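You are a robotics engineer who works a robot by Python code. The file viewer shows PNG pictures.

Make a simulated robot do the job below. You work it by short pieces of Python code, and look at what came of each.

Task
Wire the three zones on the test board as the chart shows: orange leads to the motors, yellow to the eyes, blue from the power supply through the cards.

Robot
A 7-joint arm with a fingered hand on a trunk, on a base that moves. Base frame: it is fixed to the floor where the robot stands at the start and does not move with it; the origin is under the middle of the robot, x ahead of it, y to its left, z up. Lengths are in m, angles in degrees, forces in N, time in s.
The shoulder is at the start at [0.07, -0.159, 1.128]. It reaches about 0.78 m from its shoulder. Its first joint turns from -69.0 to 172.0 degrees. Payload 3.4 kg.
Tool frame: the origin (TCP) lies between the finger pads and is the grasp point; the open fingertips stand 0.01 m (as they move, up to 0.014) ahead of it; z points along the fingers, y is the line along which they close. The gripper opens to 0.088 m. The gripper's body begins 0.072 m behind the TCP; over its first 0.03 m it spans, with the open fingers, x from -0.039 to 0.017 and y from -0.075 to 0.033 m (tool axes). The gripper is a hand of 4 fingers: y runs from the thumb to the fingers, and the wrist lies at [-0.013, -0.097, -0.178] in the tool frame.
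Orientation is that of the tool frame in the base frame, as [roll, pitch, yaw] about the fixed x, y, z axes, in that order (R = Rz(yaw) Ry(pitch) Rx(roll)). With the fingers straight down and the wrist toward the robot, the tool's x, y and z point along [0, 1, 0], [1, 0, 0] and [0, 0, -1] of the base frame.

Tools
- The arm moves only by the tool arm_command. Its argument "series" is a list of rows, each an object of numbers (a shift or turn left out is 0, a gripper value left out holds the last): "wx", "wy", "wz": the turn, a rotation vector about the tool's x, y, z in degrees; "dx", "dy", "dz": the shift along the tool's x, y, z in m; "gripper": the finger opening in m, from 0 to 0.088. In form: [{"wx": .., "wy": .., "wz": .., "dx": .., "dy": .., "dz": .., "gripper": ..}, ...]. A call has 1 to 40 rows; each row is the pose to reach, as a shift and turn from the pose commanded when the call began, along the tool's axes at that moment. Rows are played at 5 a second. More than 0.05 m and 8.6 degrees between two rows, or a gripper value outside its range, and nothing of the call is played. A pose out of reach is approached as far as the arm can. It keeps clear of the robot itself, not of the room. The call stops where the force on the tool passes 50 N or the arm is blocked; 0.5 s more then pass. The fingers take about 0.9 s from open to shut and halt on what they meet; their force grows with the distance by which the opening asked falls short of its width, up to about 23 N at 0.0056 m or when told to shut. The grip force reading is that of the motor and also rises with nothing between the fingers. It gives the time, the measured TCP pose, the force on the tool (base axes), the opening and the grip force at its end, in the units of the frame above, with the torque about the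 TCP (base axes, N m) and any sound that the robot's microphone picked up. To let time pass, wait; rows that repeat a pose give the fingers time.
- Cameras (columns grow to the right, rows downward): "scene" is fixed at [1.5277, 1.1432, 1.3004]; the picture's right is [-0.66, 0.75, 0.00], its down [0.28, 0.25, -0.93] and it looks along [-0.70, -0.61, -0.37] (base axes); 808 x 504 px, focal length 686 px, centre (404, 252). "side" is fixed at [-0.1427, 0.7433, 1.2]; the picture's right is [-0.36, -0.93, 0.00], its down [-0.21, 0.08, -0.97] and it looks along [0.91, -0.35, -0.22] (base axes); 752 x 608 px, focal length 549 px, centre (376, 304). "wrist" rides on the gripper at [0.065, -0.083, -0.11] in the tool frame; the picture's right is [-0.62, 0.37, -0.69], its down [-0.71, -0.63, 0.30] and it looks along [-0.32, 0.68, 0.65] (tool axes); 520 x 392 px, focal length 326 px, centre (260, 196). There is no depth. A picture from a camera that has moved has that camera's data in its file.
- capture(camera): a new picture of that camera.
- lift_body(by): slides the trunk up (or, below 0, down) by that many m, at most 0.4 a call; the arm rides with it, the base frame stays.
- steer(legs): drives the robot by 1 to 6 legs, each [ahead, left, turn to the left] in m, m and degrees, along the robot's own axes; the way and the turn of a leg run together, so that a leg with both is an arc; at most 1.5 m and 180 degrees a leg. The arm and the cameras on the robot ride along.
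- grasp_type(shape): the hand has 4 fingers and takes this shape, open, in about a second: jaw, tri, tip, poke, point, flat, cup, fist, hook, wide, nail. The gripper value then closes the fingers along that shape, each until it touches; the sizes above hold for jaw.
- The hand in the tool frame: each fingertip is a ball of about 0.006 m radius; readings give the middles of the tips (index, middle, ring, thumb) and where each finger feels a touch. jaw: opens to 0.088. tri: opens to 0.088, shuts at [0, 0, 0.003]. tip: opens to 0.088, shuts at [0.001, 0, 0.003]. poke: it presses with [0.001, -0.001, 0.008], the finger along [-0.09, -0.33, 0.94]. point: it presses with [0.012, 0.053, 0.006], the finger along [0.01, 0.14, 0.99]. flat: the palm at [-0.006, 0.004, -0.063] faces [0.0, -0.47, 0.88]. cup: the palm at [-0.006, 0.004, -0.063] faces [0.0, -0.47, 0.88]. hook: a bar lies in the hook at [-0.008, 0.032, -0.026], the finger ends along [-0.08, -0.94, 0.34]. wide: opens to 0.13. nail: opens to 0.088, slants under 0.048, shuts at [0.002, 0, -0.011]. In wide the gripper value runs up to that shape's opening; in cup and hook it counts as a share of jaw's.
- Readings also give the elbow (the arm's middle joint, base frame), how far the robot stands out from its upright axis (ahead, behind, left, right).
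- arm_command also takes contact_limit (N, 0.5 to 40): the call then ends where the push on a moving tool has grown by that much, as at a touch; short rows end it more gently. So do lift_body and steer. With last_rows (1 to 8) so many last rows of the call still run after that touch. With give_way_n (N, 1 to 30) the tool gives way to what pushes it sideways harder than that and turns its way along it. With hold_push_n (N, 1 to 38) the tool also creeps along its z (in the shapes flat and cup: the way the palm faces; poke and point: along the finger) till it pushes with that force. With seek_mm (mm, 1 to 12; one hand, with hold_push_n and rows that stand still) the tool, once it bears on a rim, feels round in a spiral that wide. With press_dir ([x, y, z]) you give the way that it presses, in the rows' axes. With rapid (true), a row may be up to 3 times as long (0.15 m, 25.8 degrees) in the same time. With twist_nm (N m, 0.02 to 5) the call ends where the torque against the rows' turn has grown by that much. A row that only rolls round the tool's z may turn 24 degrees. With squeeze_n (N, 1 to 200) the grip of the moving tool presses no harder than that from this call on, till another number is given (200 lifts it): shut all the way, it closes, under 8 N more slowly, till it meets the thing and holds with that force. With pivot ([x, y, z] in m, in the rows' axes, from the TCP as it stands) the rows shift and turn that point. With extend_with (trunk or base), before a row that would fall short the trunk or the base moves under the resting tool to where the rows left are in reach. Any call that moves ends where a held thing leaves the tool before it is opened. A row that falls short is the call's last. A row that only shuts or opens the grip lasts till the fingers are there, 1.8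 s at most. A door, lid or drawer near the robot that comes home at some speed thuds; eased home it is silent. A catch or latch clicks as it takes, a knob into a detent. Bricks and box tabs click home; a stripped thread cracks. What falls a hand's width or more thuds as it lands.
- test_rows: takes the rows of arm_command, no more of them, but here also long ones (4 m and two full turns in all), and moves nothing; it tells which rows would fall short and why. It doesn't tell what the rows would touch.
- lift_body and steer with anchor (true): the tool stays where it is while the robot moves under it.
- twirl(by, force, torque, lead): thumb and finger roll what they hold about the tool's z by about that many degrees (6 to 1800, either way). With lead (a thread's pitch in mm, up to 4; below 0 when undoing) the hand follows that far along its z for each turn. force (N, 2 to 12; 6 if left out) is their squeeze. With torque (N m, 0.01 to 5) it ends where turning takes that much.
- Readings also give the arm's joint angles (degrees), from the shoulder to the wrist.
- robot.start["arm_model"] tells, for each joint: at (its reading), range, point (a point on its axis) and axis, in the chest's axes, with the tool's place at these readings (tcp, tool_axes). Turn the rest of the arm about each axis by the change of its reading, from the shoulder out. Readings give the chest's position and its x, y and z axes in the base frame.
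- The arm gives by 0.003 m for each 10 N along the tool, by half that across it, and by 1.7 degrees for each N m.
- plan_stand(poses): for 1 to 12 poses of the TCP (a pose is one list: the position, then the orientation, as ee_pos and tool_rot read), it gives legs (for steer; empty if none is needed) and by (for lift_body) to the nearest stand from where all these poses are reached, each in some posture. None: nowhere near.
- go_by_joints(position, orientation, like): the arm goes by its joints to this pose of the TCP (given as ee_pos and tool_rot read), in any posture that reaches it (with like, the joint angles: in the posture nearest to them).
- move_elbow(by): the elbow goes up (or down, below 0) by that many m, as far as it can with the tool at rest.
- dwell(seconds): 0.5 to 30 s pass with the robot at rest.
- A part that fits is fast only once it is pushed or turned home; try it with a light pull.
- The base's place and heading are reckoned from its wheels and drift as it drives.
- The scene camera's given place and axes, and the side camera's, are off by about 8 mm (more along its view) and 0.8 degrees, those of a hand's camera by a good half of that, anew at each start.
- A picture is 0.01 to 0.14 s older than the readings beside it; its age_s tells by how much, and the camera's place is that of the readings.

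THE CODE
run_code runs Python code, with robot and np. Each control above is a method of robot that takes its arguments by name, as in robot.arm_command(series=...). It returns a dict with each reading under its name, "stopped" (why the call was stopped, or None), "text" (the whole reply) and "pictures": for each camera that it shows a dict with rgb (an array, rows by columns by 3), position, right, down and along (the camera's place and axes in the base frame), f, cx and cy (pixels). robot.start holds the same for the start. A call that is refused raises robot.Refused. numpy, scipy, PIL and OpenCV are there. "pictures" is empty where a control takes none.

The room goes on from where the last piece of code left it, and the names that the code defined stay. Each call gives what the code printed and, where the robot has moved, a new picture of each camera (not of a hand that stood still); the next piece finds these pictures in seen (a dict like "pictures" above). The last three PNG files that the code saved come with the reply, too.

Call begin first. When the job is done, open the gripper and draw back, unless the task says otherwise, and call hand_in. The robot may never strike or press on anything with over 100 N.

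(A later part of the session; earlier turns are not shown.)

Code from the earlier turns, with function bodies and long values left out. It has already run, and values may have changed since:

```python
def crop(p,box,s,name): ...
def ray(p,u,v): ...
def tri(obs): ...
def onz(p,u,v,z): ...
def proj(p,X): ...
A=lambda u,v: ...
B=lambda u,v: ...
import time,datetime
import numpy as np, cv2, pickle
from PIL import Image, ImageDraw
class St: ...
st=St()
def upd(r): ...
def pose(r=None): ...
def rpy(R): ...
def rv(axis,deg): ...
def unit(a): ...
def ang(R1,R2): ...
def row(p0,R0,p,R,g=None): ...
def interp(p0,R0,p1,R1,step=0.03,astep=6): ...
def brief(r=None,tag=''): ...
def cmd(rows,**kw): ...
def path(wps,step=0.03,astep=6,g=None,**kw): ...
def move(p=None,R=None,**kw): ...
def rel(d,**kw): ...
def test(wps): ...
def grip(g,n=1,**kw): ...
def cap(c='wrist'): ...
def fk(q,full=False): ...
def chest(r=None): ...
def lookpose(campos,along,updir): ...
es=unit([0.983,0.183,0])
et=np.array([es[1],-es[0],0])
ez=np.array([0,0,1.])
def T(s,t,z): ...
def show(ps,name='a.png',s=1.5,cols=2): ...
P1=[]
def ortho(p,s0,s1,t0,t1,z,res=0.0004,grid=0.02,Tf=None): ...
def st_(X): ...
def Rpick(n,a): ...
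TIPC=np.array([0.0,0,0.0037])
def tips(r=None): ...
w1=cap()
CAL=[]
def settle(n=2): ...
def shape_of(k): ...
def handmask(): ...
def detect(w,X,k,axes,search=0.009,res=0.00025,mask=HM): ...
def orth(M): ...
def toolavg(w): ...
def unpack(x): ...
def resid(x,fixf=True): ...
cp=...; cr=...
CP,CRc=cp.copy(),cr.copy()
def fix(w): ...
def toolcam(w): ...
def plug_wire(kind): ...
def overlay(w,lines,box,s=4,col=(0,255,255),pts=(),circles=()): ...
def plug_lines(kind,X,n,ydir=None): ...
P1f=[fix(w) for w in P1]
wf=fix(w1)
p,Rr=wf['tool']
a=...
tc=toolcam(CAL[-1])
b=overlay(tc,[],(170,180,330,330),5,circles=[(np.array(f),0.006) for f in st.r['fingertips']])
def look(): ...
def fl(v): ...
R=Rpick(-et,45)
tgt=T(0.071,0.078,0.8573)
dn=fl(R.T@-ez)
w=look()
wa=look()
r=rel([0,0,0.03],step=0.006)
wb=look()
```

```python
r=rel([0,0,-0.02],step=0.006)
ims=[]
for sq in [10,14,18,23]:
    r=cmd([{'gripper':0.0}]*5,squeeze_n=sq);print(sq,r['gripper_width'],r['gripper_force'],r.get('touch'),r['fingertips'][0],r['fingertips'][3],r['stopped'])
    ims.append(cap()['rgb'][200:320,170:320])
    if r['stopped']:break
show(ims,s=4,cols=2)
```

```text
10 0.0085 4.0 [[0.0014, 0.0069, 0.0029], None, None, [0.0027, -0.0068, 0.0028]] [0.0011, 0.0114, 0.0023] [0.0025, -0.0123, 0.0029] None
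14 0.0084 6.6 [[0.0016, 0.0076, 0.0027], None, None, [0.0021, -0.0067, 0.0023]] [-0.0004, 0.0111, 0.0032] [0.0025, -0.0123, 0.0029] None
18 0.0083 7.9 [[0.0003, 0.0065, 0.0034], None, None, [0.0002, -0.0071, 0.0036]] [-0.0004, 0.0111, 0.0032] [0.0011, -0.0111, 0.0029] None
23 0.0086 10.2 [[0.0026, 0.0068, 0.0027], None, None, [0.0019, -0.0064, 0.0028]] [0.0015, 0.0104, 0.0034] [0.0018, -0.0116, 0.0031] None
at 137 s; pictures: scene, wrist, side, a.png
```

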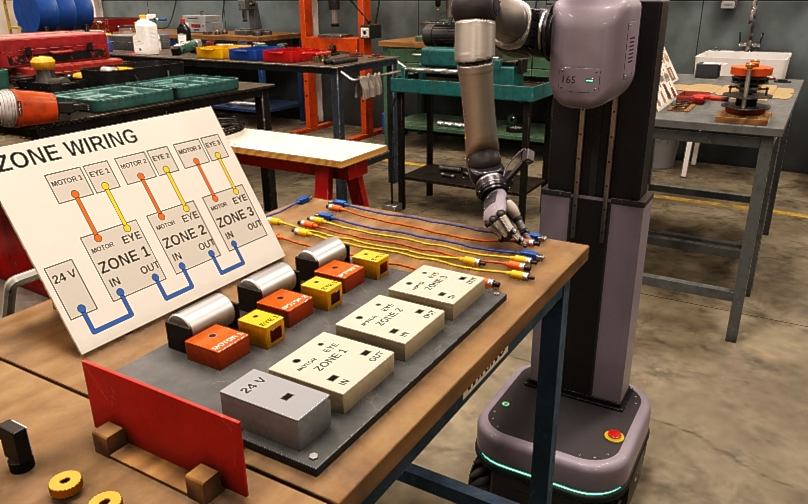

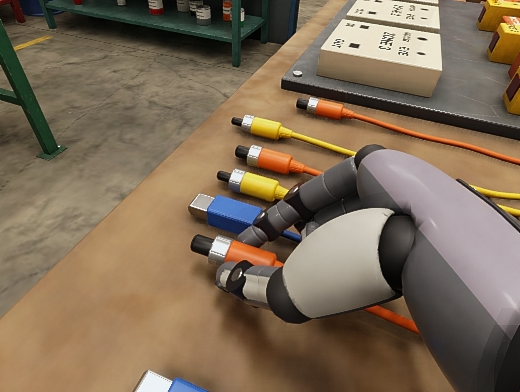

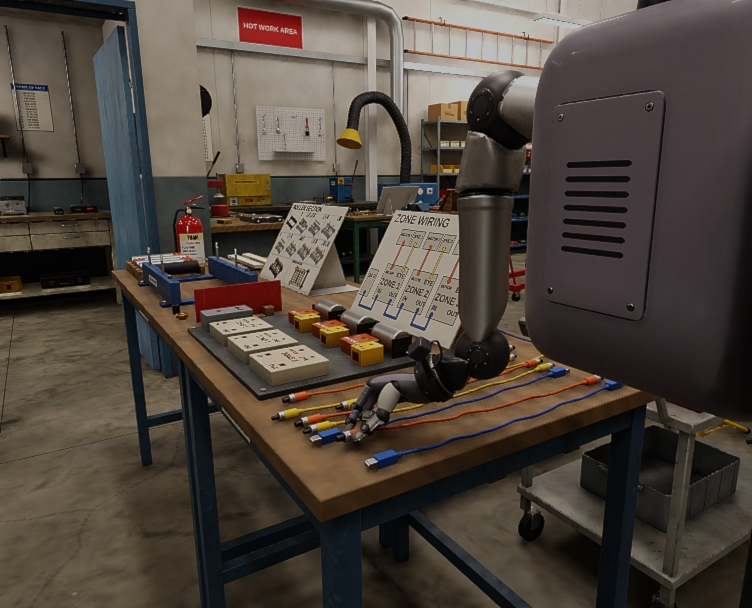

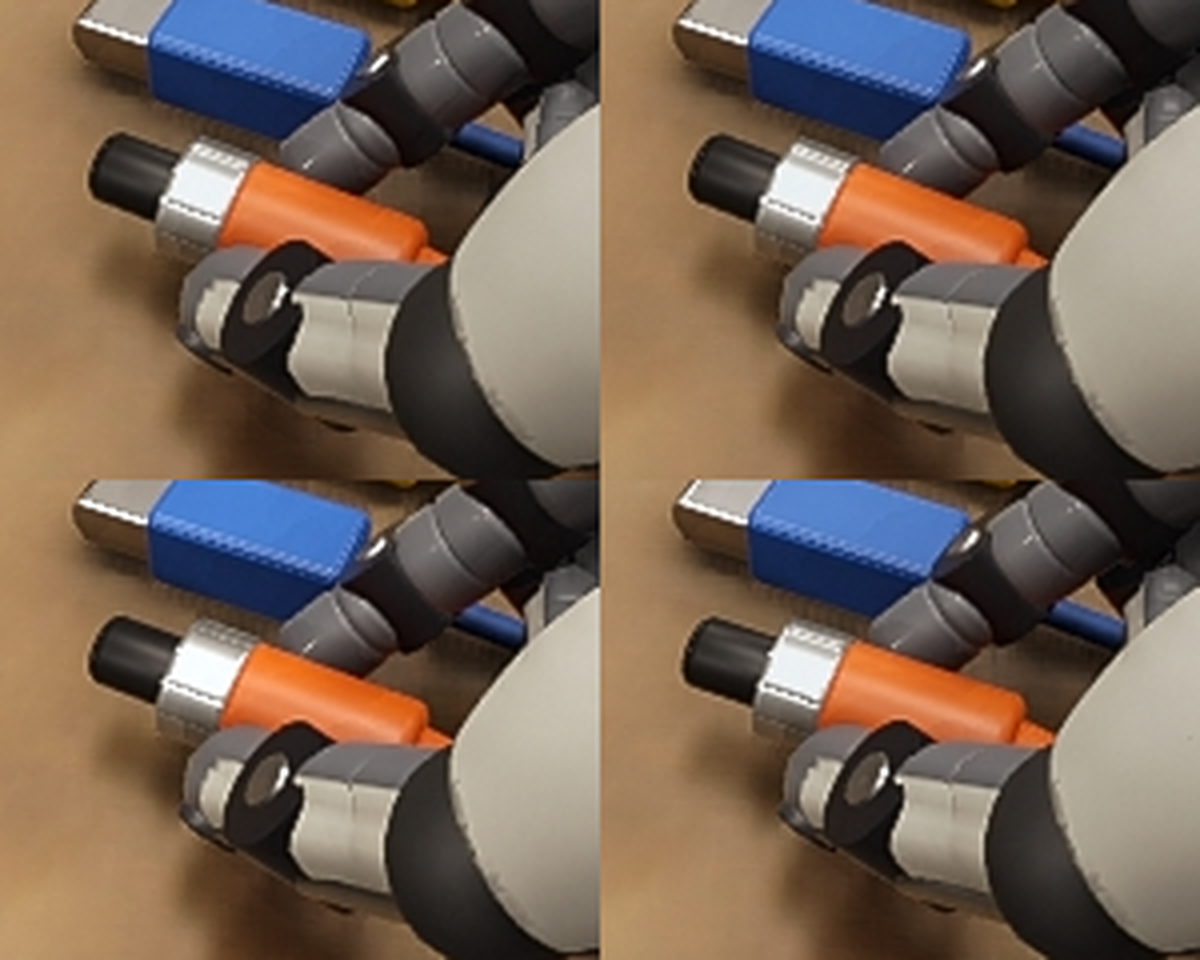

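```python
def Rins(h,a):
    h=unit(h);z=-h*np.sin(np.radians(a))-ez*np.cos(np.radians(a));x=h*np.cos(np.radians(a))-ez*np.sin(np.radians(a))
    return np.array([x,np.cross(z,x),z]).T
Ri=Rins(-et,45)
wps=[(T(0.07,0.10,0.92),R),(T(0.07,0.16,0.95),Ri)]
print(test(wps))
r=path(wps,step=0.015,astep=5);brief()
w=look()
crop(cap('side'),(250,220,650,500),3.5,'b.png')
crop(w,(130,150,350,330),4,'a.png')
```

```text
every row is in reach
fingertips at the last pose, as now bent (base frame): [[0.508, 0.462, 0.945], [0.491, 0.489, 0.988], [0.491, 0.484, 1.003], [0.488, 0.458, 0.945]]
 p [0.4987, 0.4605, 0.9484] [-179.7, 44.8, 100.7] F [0.3, -0.6, -0.9] w 0.0094 10.3 q [121, -11, 35, 110, 78, 76, -80]  {'touch': [[0.0007, 0.007, 0.0024], None, None, [0.0019, -0.0076, 0.0023]]}
at 144 s; pictures: scene, wrist, side, b.png, a.png
```

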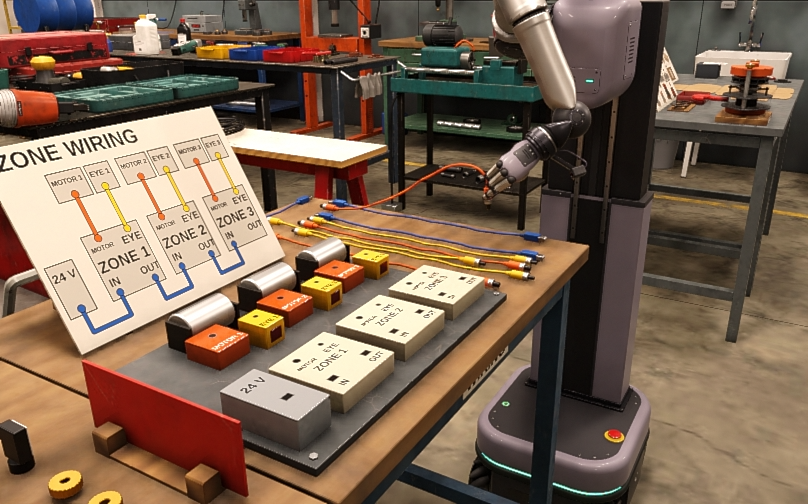

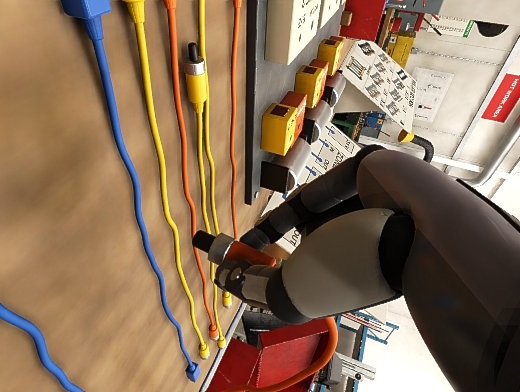

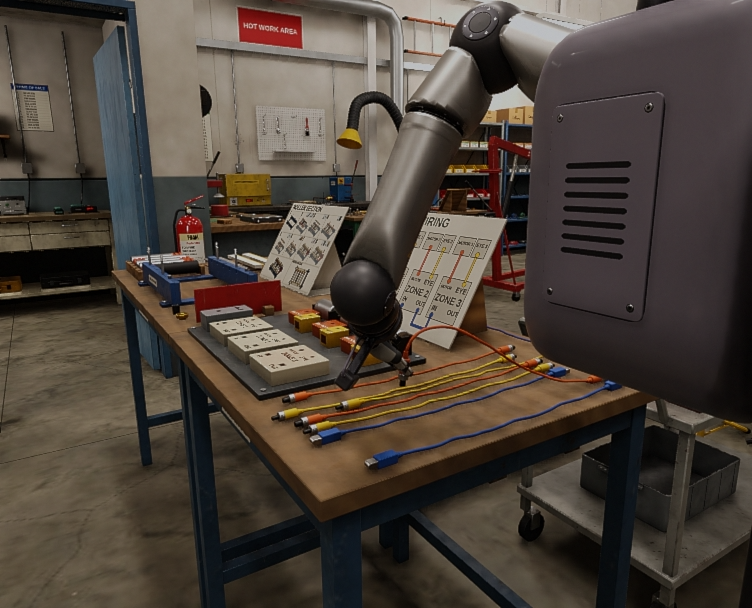

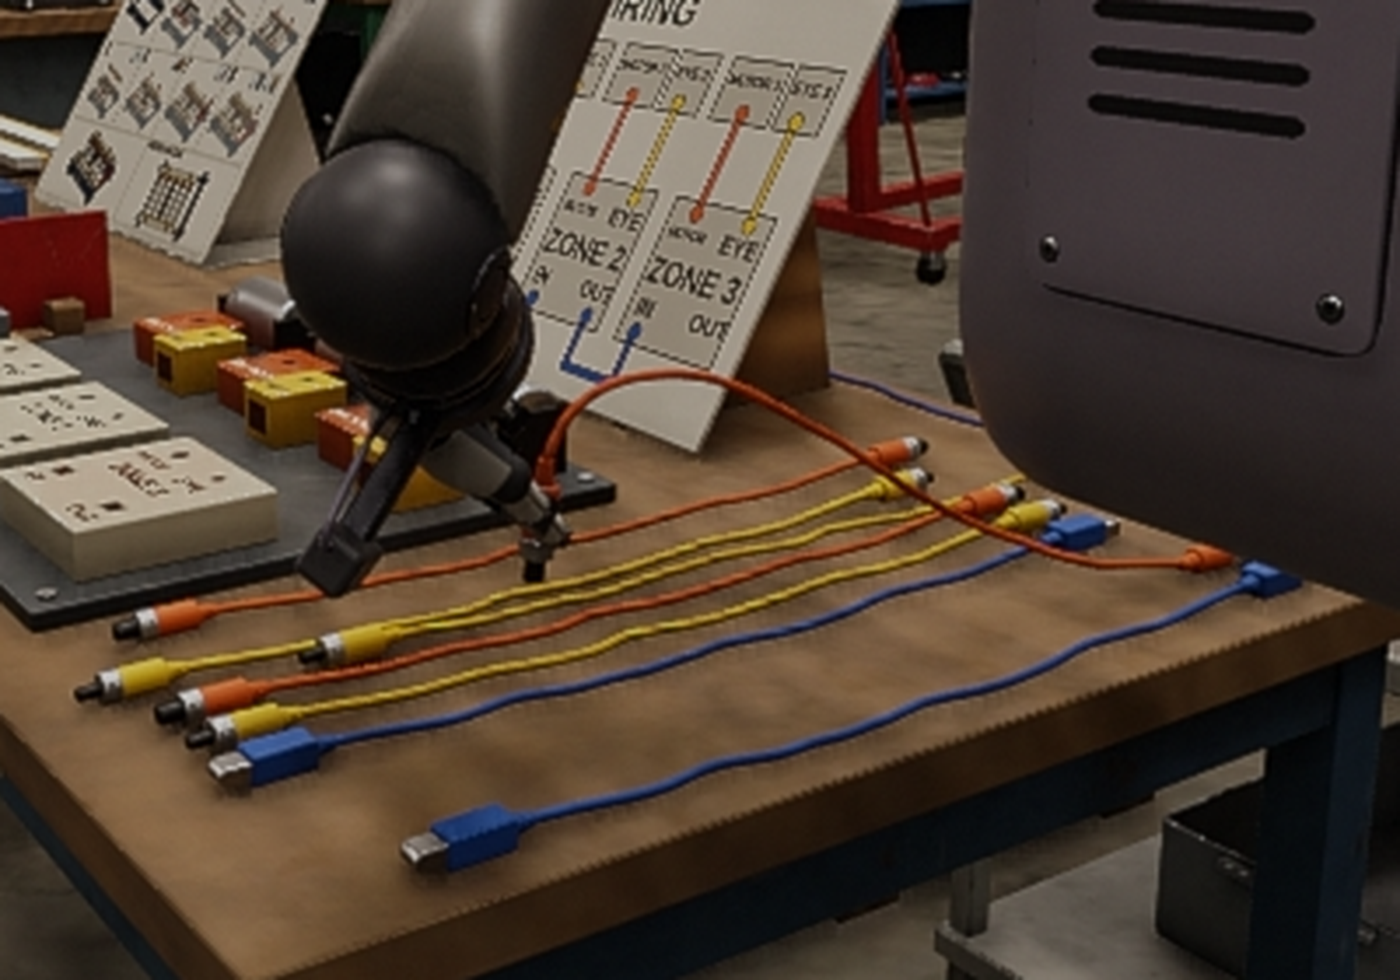

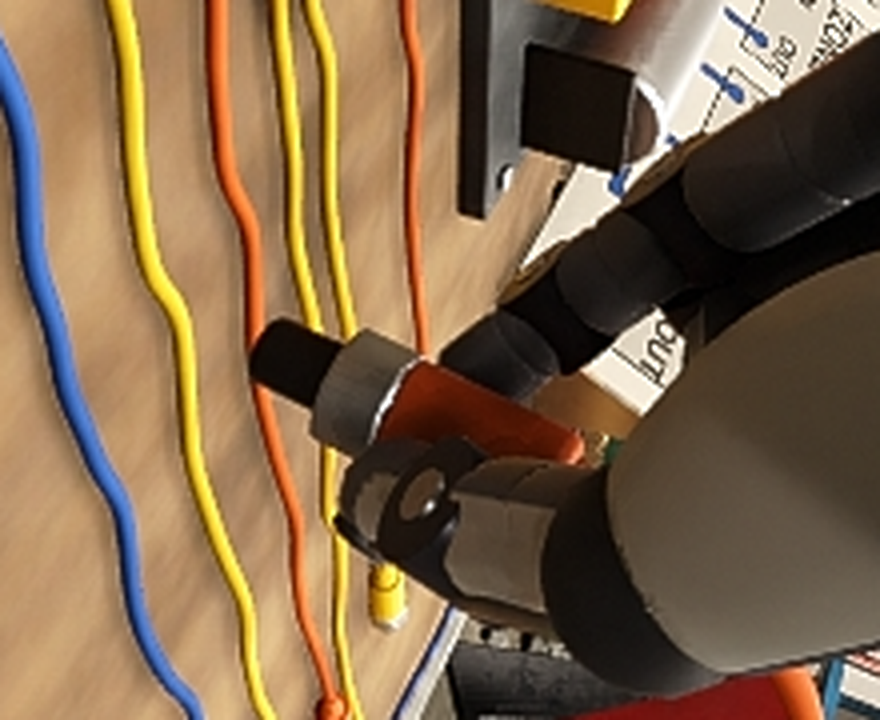

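```python
lib2=r'''
from scipy.ndimage import map_coordinates
from scipy.optimize import minimize
RN={'o':0.00425,'y':0.003}
BL=dict(bx=0.0068,by=0.007,nx=0.004,ny=0.00585)
def plug_edges(kind,X,M,C):
    # edge points and tangents (3D) of a plug at X with axes M (x,y,n), seen from C
    c=M.T@(C-X);P=[];D=[];W=[]
    def seg(a,b,n,w=1.):
        a=np.array(a,float);b=np.array(b,float)
        for f in np.linspace(0,1,n): P.append(a+(b-a)*f);D.append(b-a);W.append(w)
    if kind!='b':
        ph=np.arctan2(c[1],c[0]);rho=np.hypot(c[0],c[1]);rn=RN[kind]
        def sil(r,z0,z1,n,w=1.):
            d=np.arccos(min(r/rho,1))
            for s in(1,-1):
                e=[r*np.cos(ph+s*d),r*np.sin(ph+s*d)];seg(e+[z0],e+[z1],n,w)
        def arc(r,z,n,span,flip=0,w=1.):
            for t in np.linspace(-span,span,n):
                t=ph+np.radians(t)+flip*np.pi;P.append([r*np.cos(t),r*np.sin(t),z]);D.append([-np.sin(t),np.cos(t),0]);W.append(w)
        sil(rn,0.003,0.0085,7);sil(0.0073,-0.007,-0.001,6);sil(0.007,-0.030,-0.010,12,0.7)
        back=c[2]<0
        arc(rn-0.0003,0.0098,9,60,0 if back else 1)
        arc(0.0073,0,13,70);arc(0.0073,-0.008,13,70)
        arc(0.0068,-0.0316,7,60,1 if back else 0,0.5)
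    else:
        for (hx,hy,z0,z1,n) in [(BL['bx'],BL['by'],-0.032,0,12),(BL['nx'],BL['ny'],0,0.010,6)]:
            vis={(0,1):c[0]>hx,(0,-1):c[0]<-hx,(1,1):c[1]>hy,(1,-1):c[1]<-hy}
            for sx in(1,-1):
                for sy in(1,-1):
                    k=int(vis[(0,sx)])+int(vis[(1,sy)])
                    if k:
                        e=[sx*(hx-0.0003),sy*(hy-0.0003)];seg(e+[z0+(0.003 if z0==0 else 0.002)],e+[z1-0.001],n,1. if k==1 else 0.4)
            for z,sg in((z1,1),(z0,-1)):
                if z==0 and sg==-1: continue
                fv=(c[2]-z)*sg>0
                for s in(1,-1):
                    if vis[(0,s)]!=fv or (vis[(0,s)] and z==0): seg([s*hx,-hy*.75,z],[s*hx,hy*.75,z],7,1 if sg==1 else .5)
                    if vis[(1,s)]!=fv or (vis[(1,s)] and z==0): seg([-hx*.75,s*hy,z],[hx*.75,s*hy,z],7,1 if sg==1 else .5)
    return X+np.array(P)@M.T,np.array(D)@M.T,np.array(W)
def projN(w,X):
    d=X-w['position'];z=d@w['along']
    return np.c_[w['cx']+w['f']*(d@w['right'])/z,w['cy']+w['f']*(d@w['down'])/z]
def edge2d(w,kind,X,M):
    P,D,W=plug_edges(kind,X,M,w['position']);u=projN(w,P);t=projN(w,P+1e-4*D/np.linalg.norm(D,axis=1)[:,None])-u
    t/=np.linalg.norm(t,axis=1)[:,None]+1e-12
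    return u,np.c_[-t[:,1],t[:,0]],W
def grads(rgb,sig):
    f=np.sqrt(rgb.astype(np.float32)/255);f=cv2.GaussianBlur(f,(0,0),sig)
    return np.dstack([cv2.Sobel(f,cv2.CV_32F,1,0)/8,cv2.Sobel(f,cv2.CV_32F,0,1)/8])
def samp(G,u):
    x=np.clip(u[:,0]-0.5,0,G.shape[1]-1.001);y=np.clip(u[:,1]-0.5,0,G.shape[0]-1.001);i=x.astype(int);j=y.astype(int);a=(x-i)[:,None];b=(y-j)[:,None]
    return G[j,i]*(1-a)*(1-b)+G[j,i+1]*a*(1-b)+G[j+1,i]*(1-a)*b+G[j+1,i+1]*a*b
def escore(G,u,nr,W,mask,sat=0.05):
    g=samp(G,u);gn=np.linalg.norm(g[:,:3]*nr[:,:1]+g[:,3:]*nr[:,1:],axis=1);gt=np.linalg.norm(g[:,:3]*nr[:,1:]-g[:,3:]*nr[:,:1],axis=1)
    s=np.log1p(np.maximum(gn-0.5*gt,0)/sat)
    if mask is not None:
        m=samp(mask[...,None],u)[:,0];s=s*(1-m)+0.35*m
    return float((s*W).sum())
THM=np.zeros((392,520),np.float32)
cv2.fillPoly(THM,[np.array([(214,280),(216,269),(224,261),(236,261),(244,258),(254,265),(281,267),(300,235),(345,205),(520,205),(520,392),(215,392),(215,300)])],1.)
THM=cv2.GaussianBlur(THM,(0,0),1.0)
PC=np.array([0.001,0.0,0.003])
def inhand(x):
    # x: angle a, skew, roll (deg), along, across, y (mm)
    M=rv([0,1,0],x[0])@rv([1,0,0],x[1])@rv([0,0,1],x[2])
    return PC+M[:,2]*x[3]*1e-3+M[:,0]*x[4]*1e-3+np.array([0,x[5]*1e-3,0]),M
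def fit_held(w,kind,a0=45,da=16,x0=None):
    tc=toolcam(w)
    def cost(x,G):
        X,M=inhand(x);u,nr,W=edge2d(tc,kind,X,M)
        return -escore(G,u,nr,W,THM)+0.5*((x[1]/1.5)**2+(x[2]/4)**2+(x[4]/1.5)**2+(x[5]/0.5)**2+((x[0]-a0)/25)**2)
    G2=grads(w['rgb'],1.4);G1=grads(w['rgb'],0.7)
    C=[np.array([a,0,0,l,c,0.]) for a in np.arange(a0-da,a0+da+1,4) for l in np.arange(9,25,1.0) for c in(-2,0,2)] if x0 is None else [np.array(x0,float)]
    C.sort(key=lambda x:cost(x,G2));res=[]
    for x in C[:4]:
        for G,sc in((G2,1),(G1,0.4)):
            sim=np.vstack([x,x+np.diag([3,1.5,3,0.7,0.7,0.4])*sc])
            o=minimize(cost,x,args=(G,),method='Nelder-Mead',options=dict(initial_simplex=sim,xatol=0.03,fatol=0.01,maxfev=500));x=o.x
        res.append((o.fun,x))
    res.sort(key=lambda a:a[0]);x=res[0][1];X,M=inhand(x)
    return dict(x=x,X=X,M=M,score=-res[0][0],tip=X+0.010*M[:,2],n=M[:,2],kind=kind)
def draw_fit(w,kind,X,M,box=(160,195,320,315),s=4,pts=()):
    im=overlay(w,[],box,s,pts=pts);u,nr,W=edge2d(w,kind,X,M)
    for q in (u-np.array(box[:2]))*s-0.5: cv2.circle(im,(int(round(q[0])),int(round(q[1]))),1,(0,255,255),-1)
    return im
'''
open('lib2.py','w').write(lib2);exec(lib2)
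t0=time.time();out=[]
for ww in (wa,wb,w):
    F=fit_held(ww,'o');print(F['x'],F['score'],F['tip']);out.append(draw_fit(toolcam(ww),'o',F['X'],F['M'],s=4))
print(time.time()-t0)
show(out,s=1,cols=2)
```

```text
[47.6597  4.8024  0.5671 14.6416 -1.2857 -0.3421] 77.36143778730894 [ 0.0183 -0.0024  0.0205]
[49.3012  5.3326  0.5455 14.5886 -1.3392 -0.392 ] 82.92675387533487 [ 0.0187 -0.0027  0.02  ]
[56.3468  0.3995  0.1926 15.2919 -1.2445 -0.0538] 101.37017353639749 [ 0.0214 -0.0002  0.0181]
5.842075347900391
at 144 s; pictures: a.png
```

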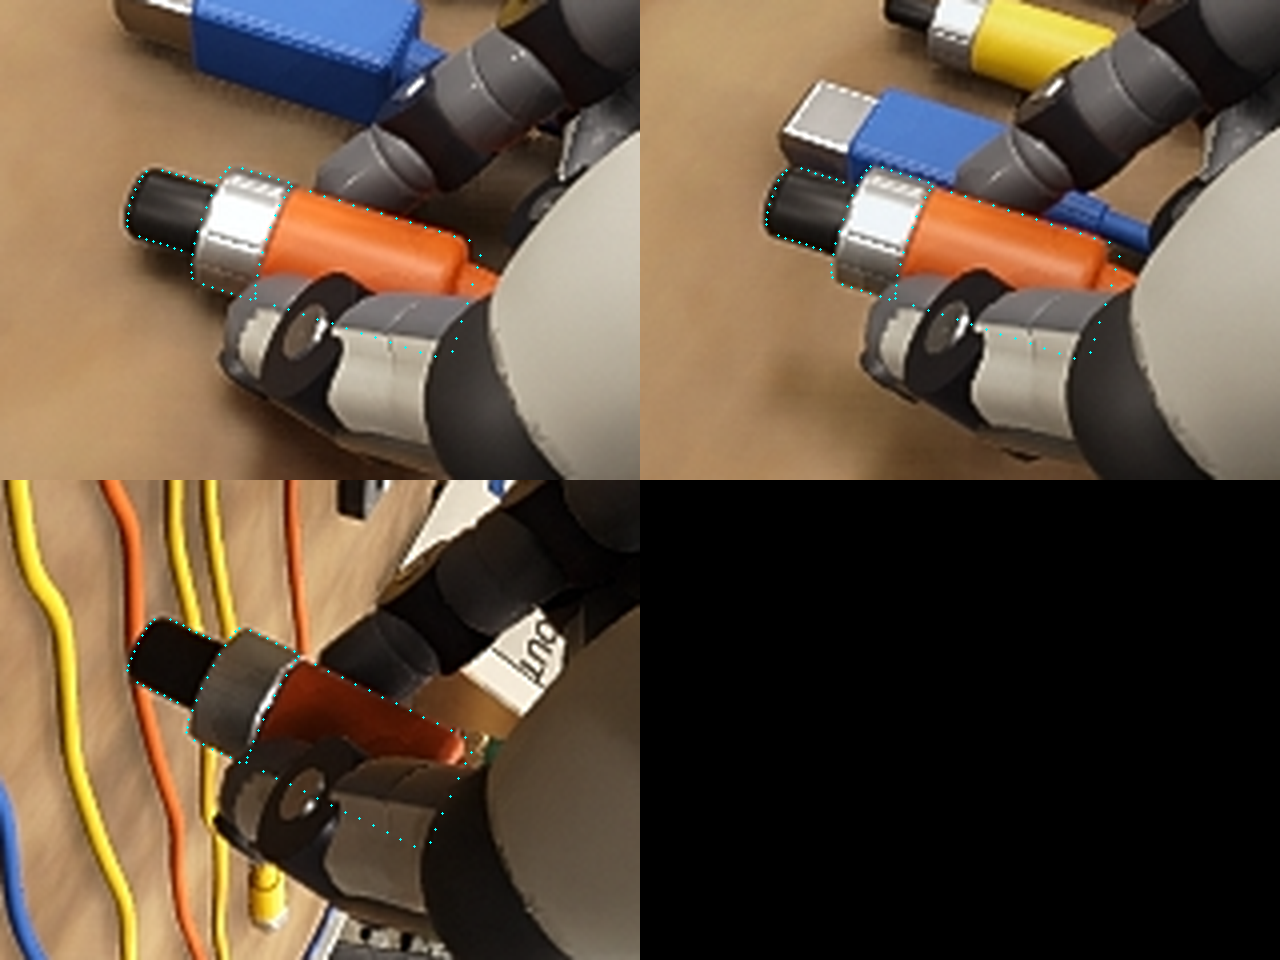

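```python
out=[]
for i in range(3):
    upd(robot.dwell(seconds=4));ww=look();F=fit_held(ww,'o',x0=F['x']);print(F['x'],F['score'],F['tip'],st.r['gripper_force'])
r=cmd([{'gripper':0.0}]*5,squeeze_n=40);brief()
ww=look();F=fit_held(ww,'o',x0=F['x']);print(F['x'],F['score'],F['tip'])
show([draw_fit(toolcam(ww),'o',F['X'],F['M'],s=4)],s=1)
```

```text
[50.2399  0.9831 -0.3677 15.0102 -1.6274 -0.0908] 92.30525949721253 [ 0.0192 -0.0005  0.0202] 10.0
[55.5264  2.3466  0.4633 14.7932 -1.6359 -0.2587] 98.06932609829775 [ 0.0205 -0.0013  0.0184] 10.3
[55.6759  2.0952  0.5452 14.7302 -1.5639 -0.348 ] 97.30152551837274 [ 0.0205 -0.0013  0.0182] 10.1
 p [0.4987, 0.4605, 0.9482] [-179.7, 44.7, 100.8] F [-0.3, -0.6, -0.3] w 0.0088 10.4 q [121, -11, 35, 110, 78, 76, -80]  {'mean force': [0.05, -0.05, -0.41], 'touch': [[0.0006, 0.0069, 0.0032], None, None, [0.0007, -0.0075, 0.003]]}
[55.7125  2.1508  0.4994 14.7625 -1.6466 -0.3002] 98.80239059261575 [ 0.0205 -0.0012  0.0183]
at 162 s; pictures: scene, wrist, side, a.png
```

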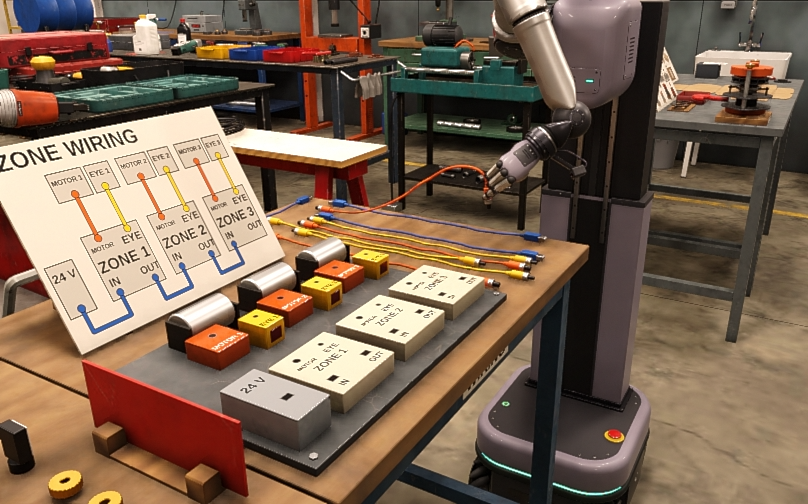

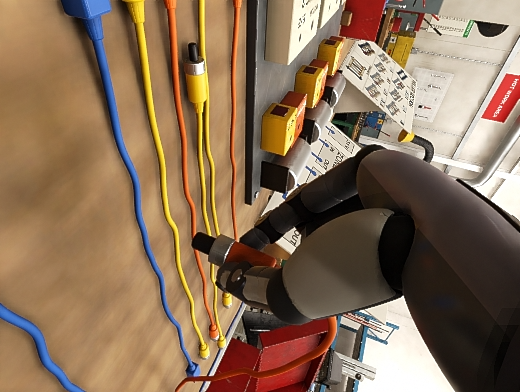

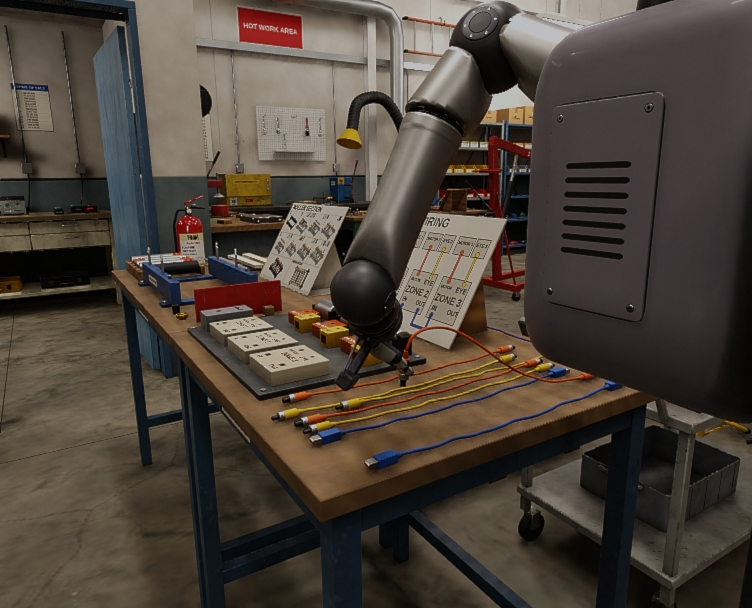

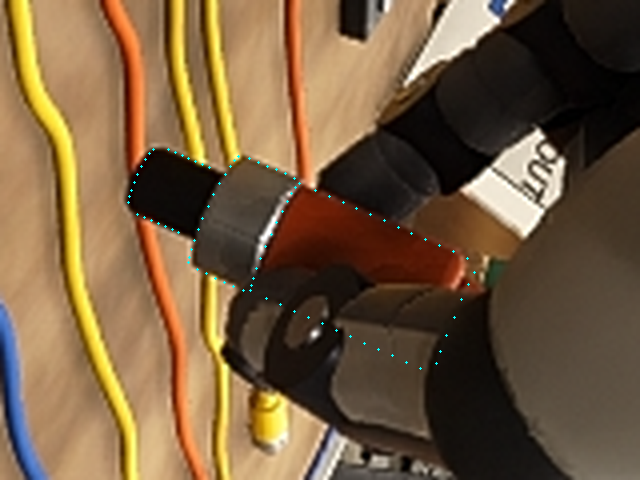

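```python
Ri=Rins(-et,50)
tip=F['tip']
r=move(T(0.06,0.17,0.856)-Ri@tip,Ri,step=0.01);brief()
ww=look();F=fit_held(ww,'o',x0=F['x']);print(F['x'],F['score'],F['tip'])
dn=fl(Ri.T@-ez)
r=cmd([{'dx':0.0}]*10,hold_push_n=3,press_dir=dn);brief()
ww=look();F=fit_held(ww,'o',x0=F['x']);print(F['x'],F['score'],F['tip'],st_(ww['tool'][0]+ww['tool'][1]@F['tip']))
out=[draw_fit(toolcam(ww),'o',F['X'],F['M'],s=3)]
for k in range(3):
    p,Rr=pose()
    r=cmd([{'wy':1.5*(i+1)} for i in range(4)]+[{'wy':6.0}]*3,hold_push_n=3,press_dir=fl(Rr.T@-ez),pivot=fl(PC));brief()
    ww=look();F=fit_held(ww,'o',a0=F['x'][0],da=8);print(F['x'],F['score'],F['tip'],st_(ww['tool'][0]+ww['tool'][1]@F['tip']))
    out.append(draw_fit(toolcam(ww),'o',F['X'],F['M'],s=3))
show(out,s=1)
crop(cap('side'),(330,310,480,450),5,'b.png')
```

```text
p [0.4921, 0.4496, 0.8854] [179.7, 50.0, 100.4] F [-0.1, 0.9, -0.9] w 0.0088 10.5 q [104, -12, 32, 102, 70, 85, -78]  {'touch': [[0.0007, 0.0068, 0.003], None, None, [0.0007, -0.0073, 0.0022]]}
[56.3359  2.7849  0.4323 14.8571 -1.7177 -0.2217] 102.60500369182844 [ 0.0207 -0.0014  0.0182]
 p [0.4921, 0.4491, 0.8779] [179.5, 50.0, 100.2] F [0.7, 0.5, 0.9] w 0.0088 9.8 q [103, -12, 32, 101, 70, 85, -77]  {'mean force': [-0.23, 0.01, -0.21], 'touch': [[0.0017, 0.0069, 0.0031], None, None, [0.0011, -0.0082, 0.0033]]}
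[55.8845  2.3111  0.5408 14.5911 -1.4816 -0.3191] 98.65185758413202 [ 0.0205 -0.0013  0.018 ] [0.0602 0.1692 0.8505]
 p [0.4916, 0.4489, 0.8777] [179.7, 44.2, 100.5] F [0.4, -1.6, 3.3] w 0.0071 23.2 q [105, -9, 33, 105, 67, 81, -74]  {'mean force': [0.8, -0.53, 3.67], 'touch': [[0.0005, 0.0075, 0.0033], None, None, [0.0007, -0.007, 0.0036]]}
[49.2576  2.8394  0.3703 13.9756 -1.1447 -0.1981] 94.40359379923481 [ 0.0184 -0.0014  0.0195] [0.06   0.1686 0.85  ]
 p [0.4915, 0.4486, 0.8773] [-180.0, 38.3, 100.6] F [0.9, -0.7, 3.1] w 0.007 23.0 q [107, -5, 33, 109, 63, 77, -70]  {'mean force': [0.52, -0.64, 3.64], 'touch': [[0.0009, 0.0074, 0.003], None, None, [0.0007, -0.0062, 0.0034]]}
[44.7116  2.7218  0.466  13.6572 -1.0292 -0.3864] 89.8094811723439 [ 0.0169 -0.0015  0.0205] [0.0594 0.1677 0.851 ]
 p [0.4918, 0.4491, 0.8774] [-180.0, 32.2, 100.8] F [0.6, -1.4, 4.3] w 0.007 22.8 q [109, -1, 33, 112, 59, 73, -66]  {'mean force': [0.17, -1.83, 3.57], 'touch': [[0.0006, 0.0072, 0.0027], None, None, [0.0015, -0.0078, 0.0027]]}
[52.0918  2.7894  0.5025 14.1434 -0.7598 -0.4147] 81.83341017276467 [ 0.0196 -0.0016  0.0184] [0.0591 0.1625 0.8518]
at 172 s; pictures: scene, wrist, side, a.png, b.png
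```

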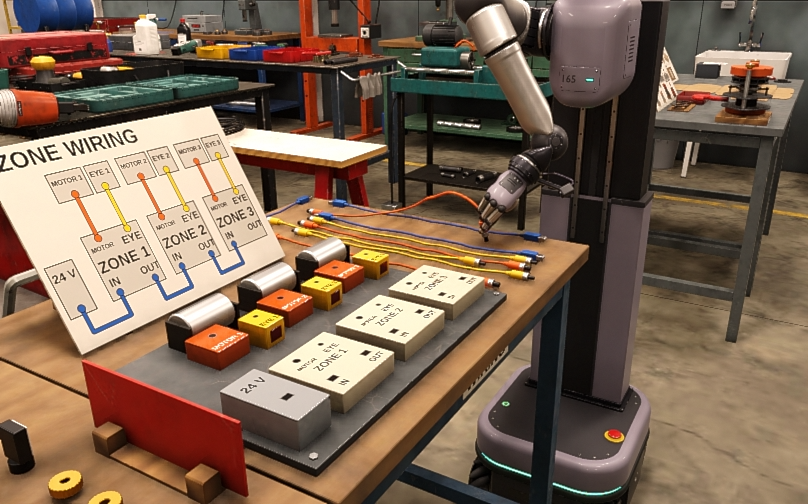

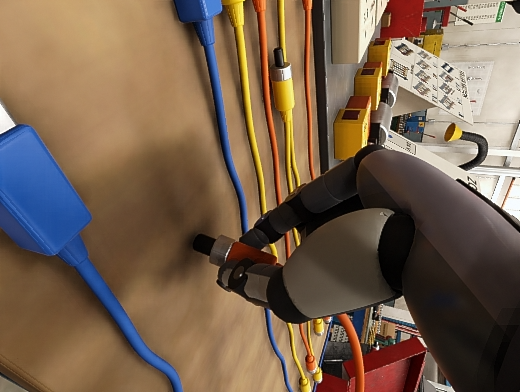

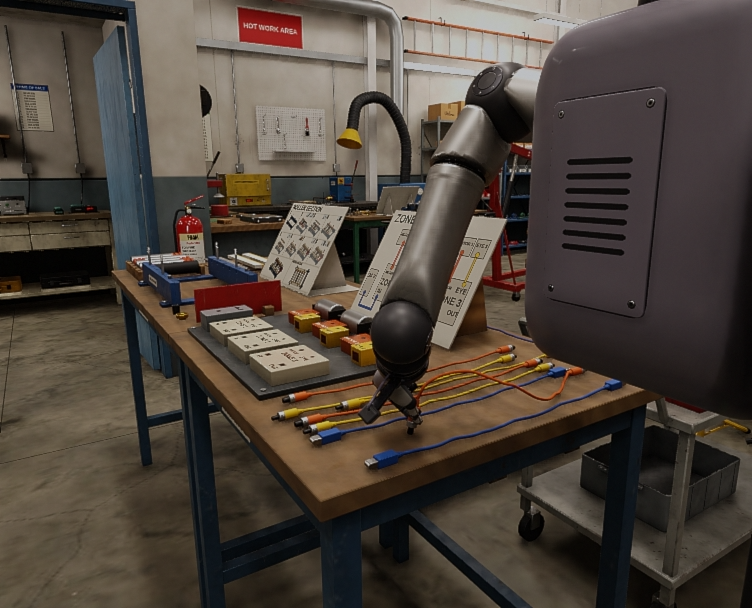

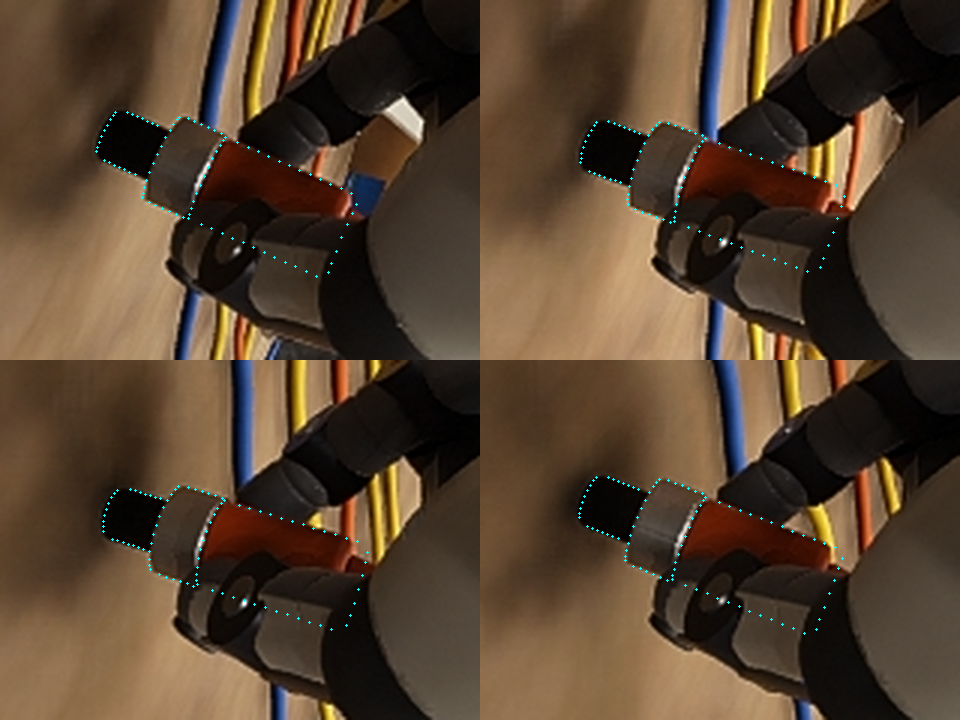

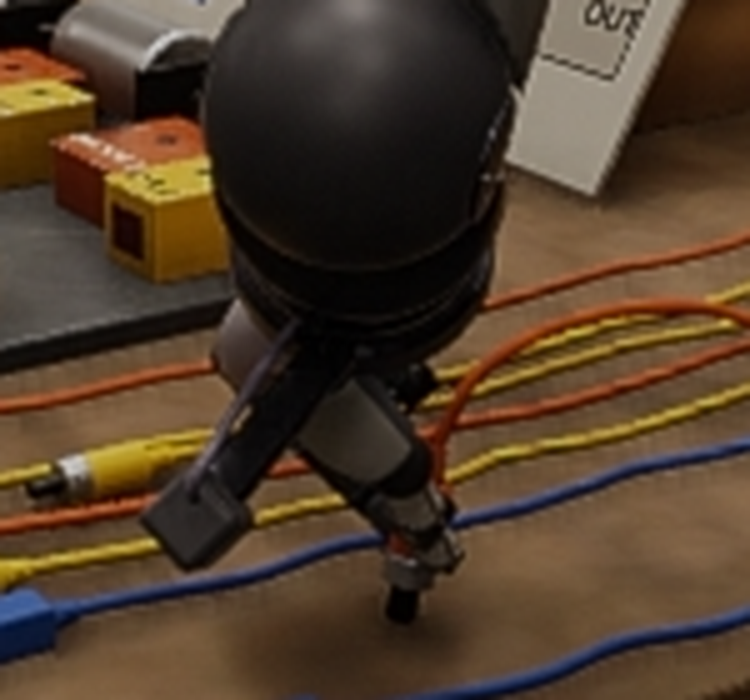

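```python
def meas(kind='o',a0=50,da=16,tag=''):
    global F,ww
    ww=look();F=fit_held(ww,kind,a0=a0,da=da);p,Rr=ww['tool']
    n=Rr@F['n'];print(tag,np.round(F['x'],1),round(F['score']),'tip',st_(p+Rr@F['tip']),'tilt s,t',np.round(np.degrees([n@es,n@et]),1))
    return draw_fit(toolcam(ww),kind,F['X'],F['M'],s=3)
r=rel([0,0,0.02],step=0.005);brief();out=[meas()]
r=move(T(0.06,0.16,0.90),Rins(-et,45));brief();out.append(meas())
r=move(T(0.06,0.14,0.90),Rins(-et,0));brief();out.append(meas())
r=move(T(0.06,0.10,0.90),Rins(-et,-45));brief();out.append(meas())
show(out,s=1)
```

```text
p [0.4932, 0.4489, 0.8969] [-179.9, 32.2, 100.8] F [-0.3, -0.2, 0.2] w 0.0083 10.4 q [112, 0, 34, 115, 61, 73, -68]  {'touch': [[0.0016, 0.0061, 0.0032], None, None, [0.0044, -0.009, 0.0033]]}
 [57.9 -0.6 -0.  16.5 -1.  -0. ] 102 tip [0.062  0.1588 0.8704] tilt s,t [  0.4 -24.9]
 p [0.4878, 0.4589, 0.9004] [179.9, 45.0, 100.2] F [-0.1, 0.0, -0.8] w 0.008 10.5 q [109, -10, 35, 107, 70, 82, -76]  {'touch': [[0.0017, 0.0062, 0.0032], None, None, [0.0019, -0.0085, 0.0032]]}
 [51.4  1.6  0.3 15.9 -1.3 -0.2] 93 tip [0.0582 0.1592 0.8719] tilt s,t [-1.6 -6.4]
 p [0.4858, 0.4773, 0.9005] [179.9, 0.0, 100.6] F [0.5, 0.3, 0.5] w 0.0083 10.6 q [114, 21, 35, 125, 37, 56, -51]  {'touch': [[0.0024, 0.0065, 0.0024], None, None, [0.0025, -0.0079, 0.0027]]}
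 [58.4  1.  -0.1 16.5 -1.5  0. ] 93 tip [0.0597 0.1176 0.882 ] tilt s,t [ -1.  -48.8]
 p [0.4765, 0.5156, 0.9005] [-179.8, -45.1, 100.3] F [-0.3, -0.3, -0.6] w 0.0082 10.1 q [87, 51, 50, 122, -15, 31, -22]  {'touch': [[0.0017, 0.0056, 0.0033], None, None, [0.0027, -0.0079, 0.0026]]}
 [55.1  1.5 -0.  16.2 -1.3 -0.1] 92 tip [0.0577 0.0727 0.9019] tilt s,t [ -1.4 -56.4]
at 180 s; pictures: scene, wrist, side, a.png
```

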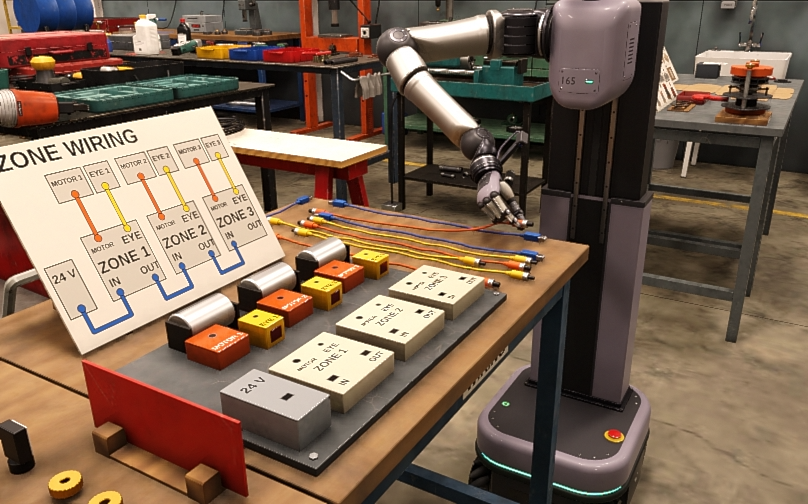

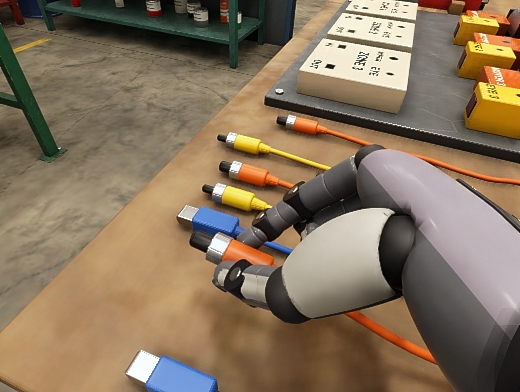

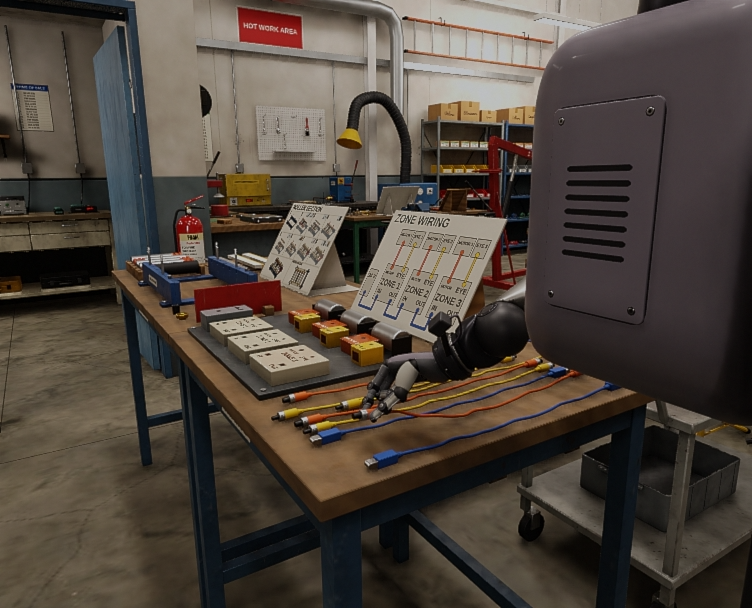

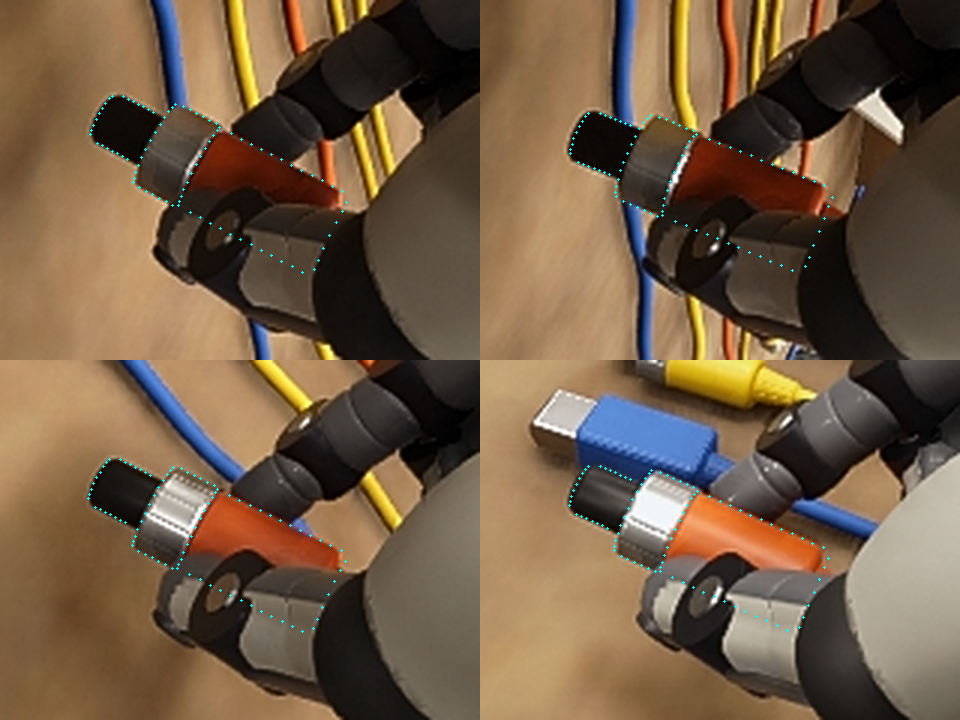

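```python
R=Rpick(-et,50)
r=move(T(0.06,0.085,0.864)-R@TIPC,R,step=0.01)
r=cmd([{'dx':0.0}]*8,hold_push_n=2,press_dir=fl(R.T@-ez));brief()
r=cmd([{'gripper':0.026}]*2);brief()
r=rel([0,0,0.025],step=0.008)
for a in (38,32,26):
    R=Rpick(-et,a)
    r=move(T(0.06,0.085,0.875)-R@TIPC,R,step=0.01)
    r=move(T(0.06,0.085,0.856)-R@TIPC,R,step=0.002,contact_limit=3);print(a,tips()[:,2],r.get('touch'),r['contact_force'],r['stopped'])
    if a==32: crop(cap('side'),(330,340,530,480),5,'b.png')
    r=rel([0,0,0.02],step=0.01)
```

```text
p [0.4783, 0.5282, 0.8603] [179.6, -39.7, 101.0] F [0.5, 0.5, 0.2] w 0.0082 10.4 q [84, 44, 50, 116, -12, 36, -24]  {'mean force': [0.18, 0.07, -0.16], 'touch': [[0.0017, 0.0063, 0.0028], None, None, [0.0032, -0.0088, 0.0032]]}
 p [0.4784, 0.5281, 0.8602] [179.6, -39.7, 101.0] F [-0.4, -1.0, -0.6] w 0.0232 0.1 q [84, 44, 50, 116, -12, 36, -24]  {'mean force': [0.11, 0.0, -0.01]}
38 [0.8563 0.8778 0.8712 0.8582] None [0.4, -0.1, 0.4] None
32 [0.8596 0.8772 0.8693 0.8613] None [-0.9, 0.8, 1.1] stopped in row 10: the force on the tool changed by as much as was asked; the commanded pose now lies on the row's line, as far along as the tool got
26 [0.8644 0.8778 0.8684 0.8658] [None, None, [-0.0318, 0.021, -0.0269], None] [0.1, 1.4, 1.5] stopped in row 8: the force on the tool changed by as much as was asked; the commanded pose now lies on the row's line, as far along as the tool got
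at 200 s; pictures: scene, wrist, side, b.png
```

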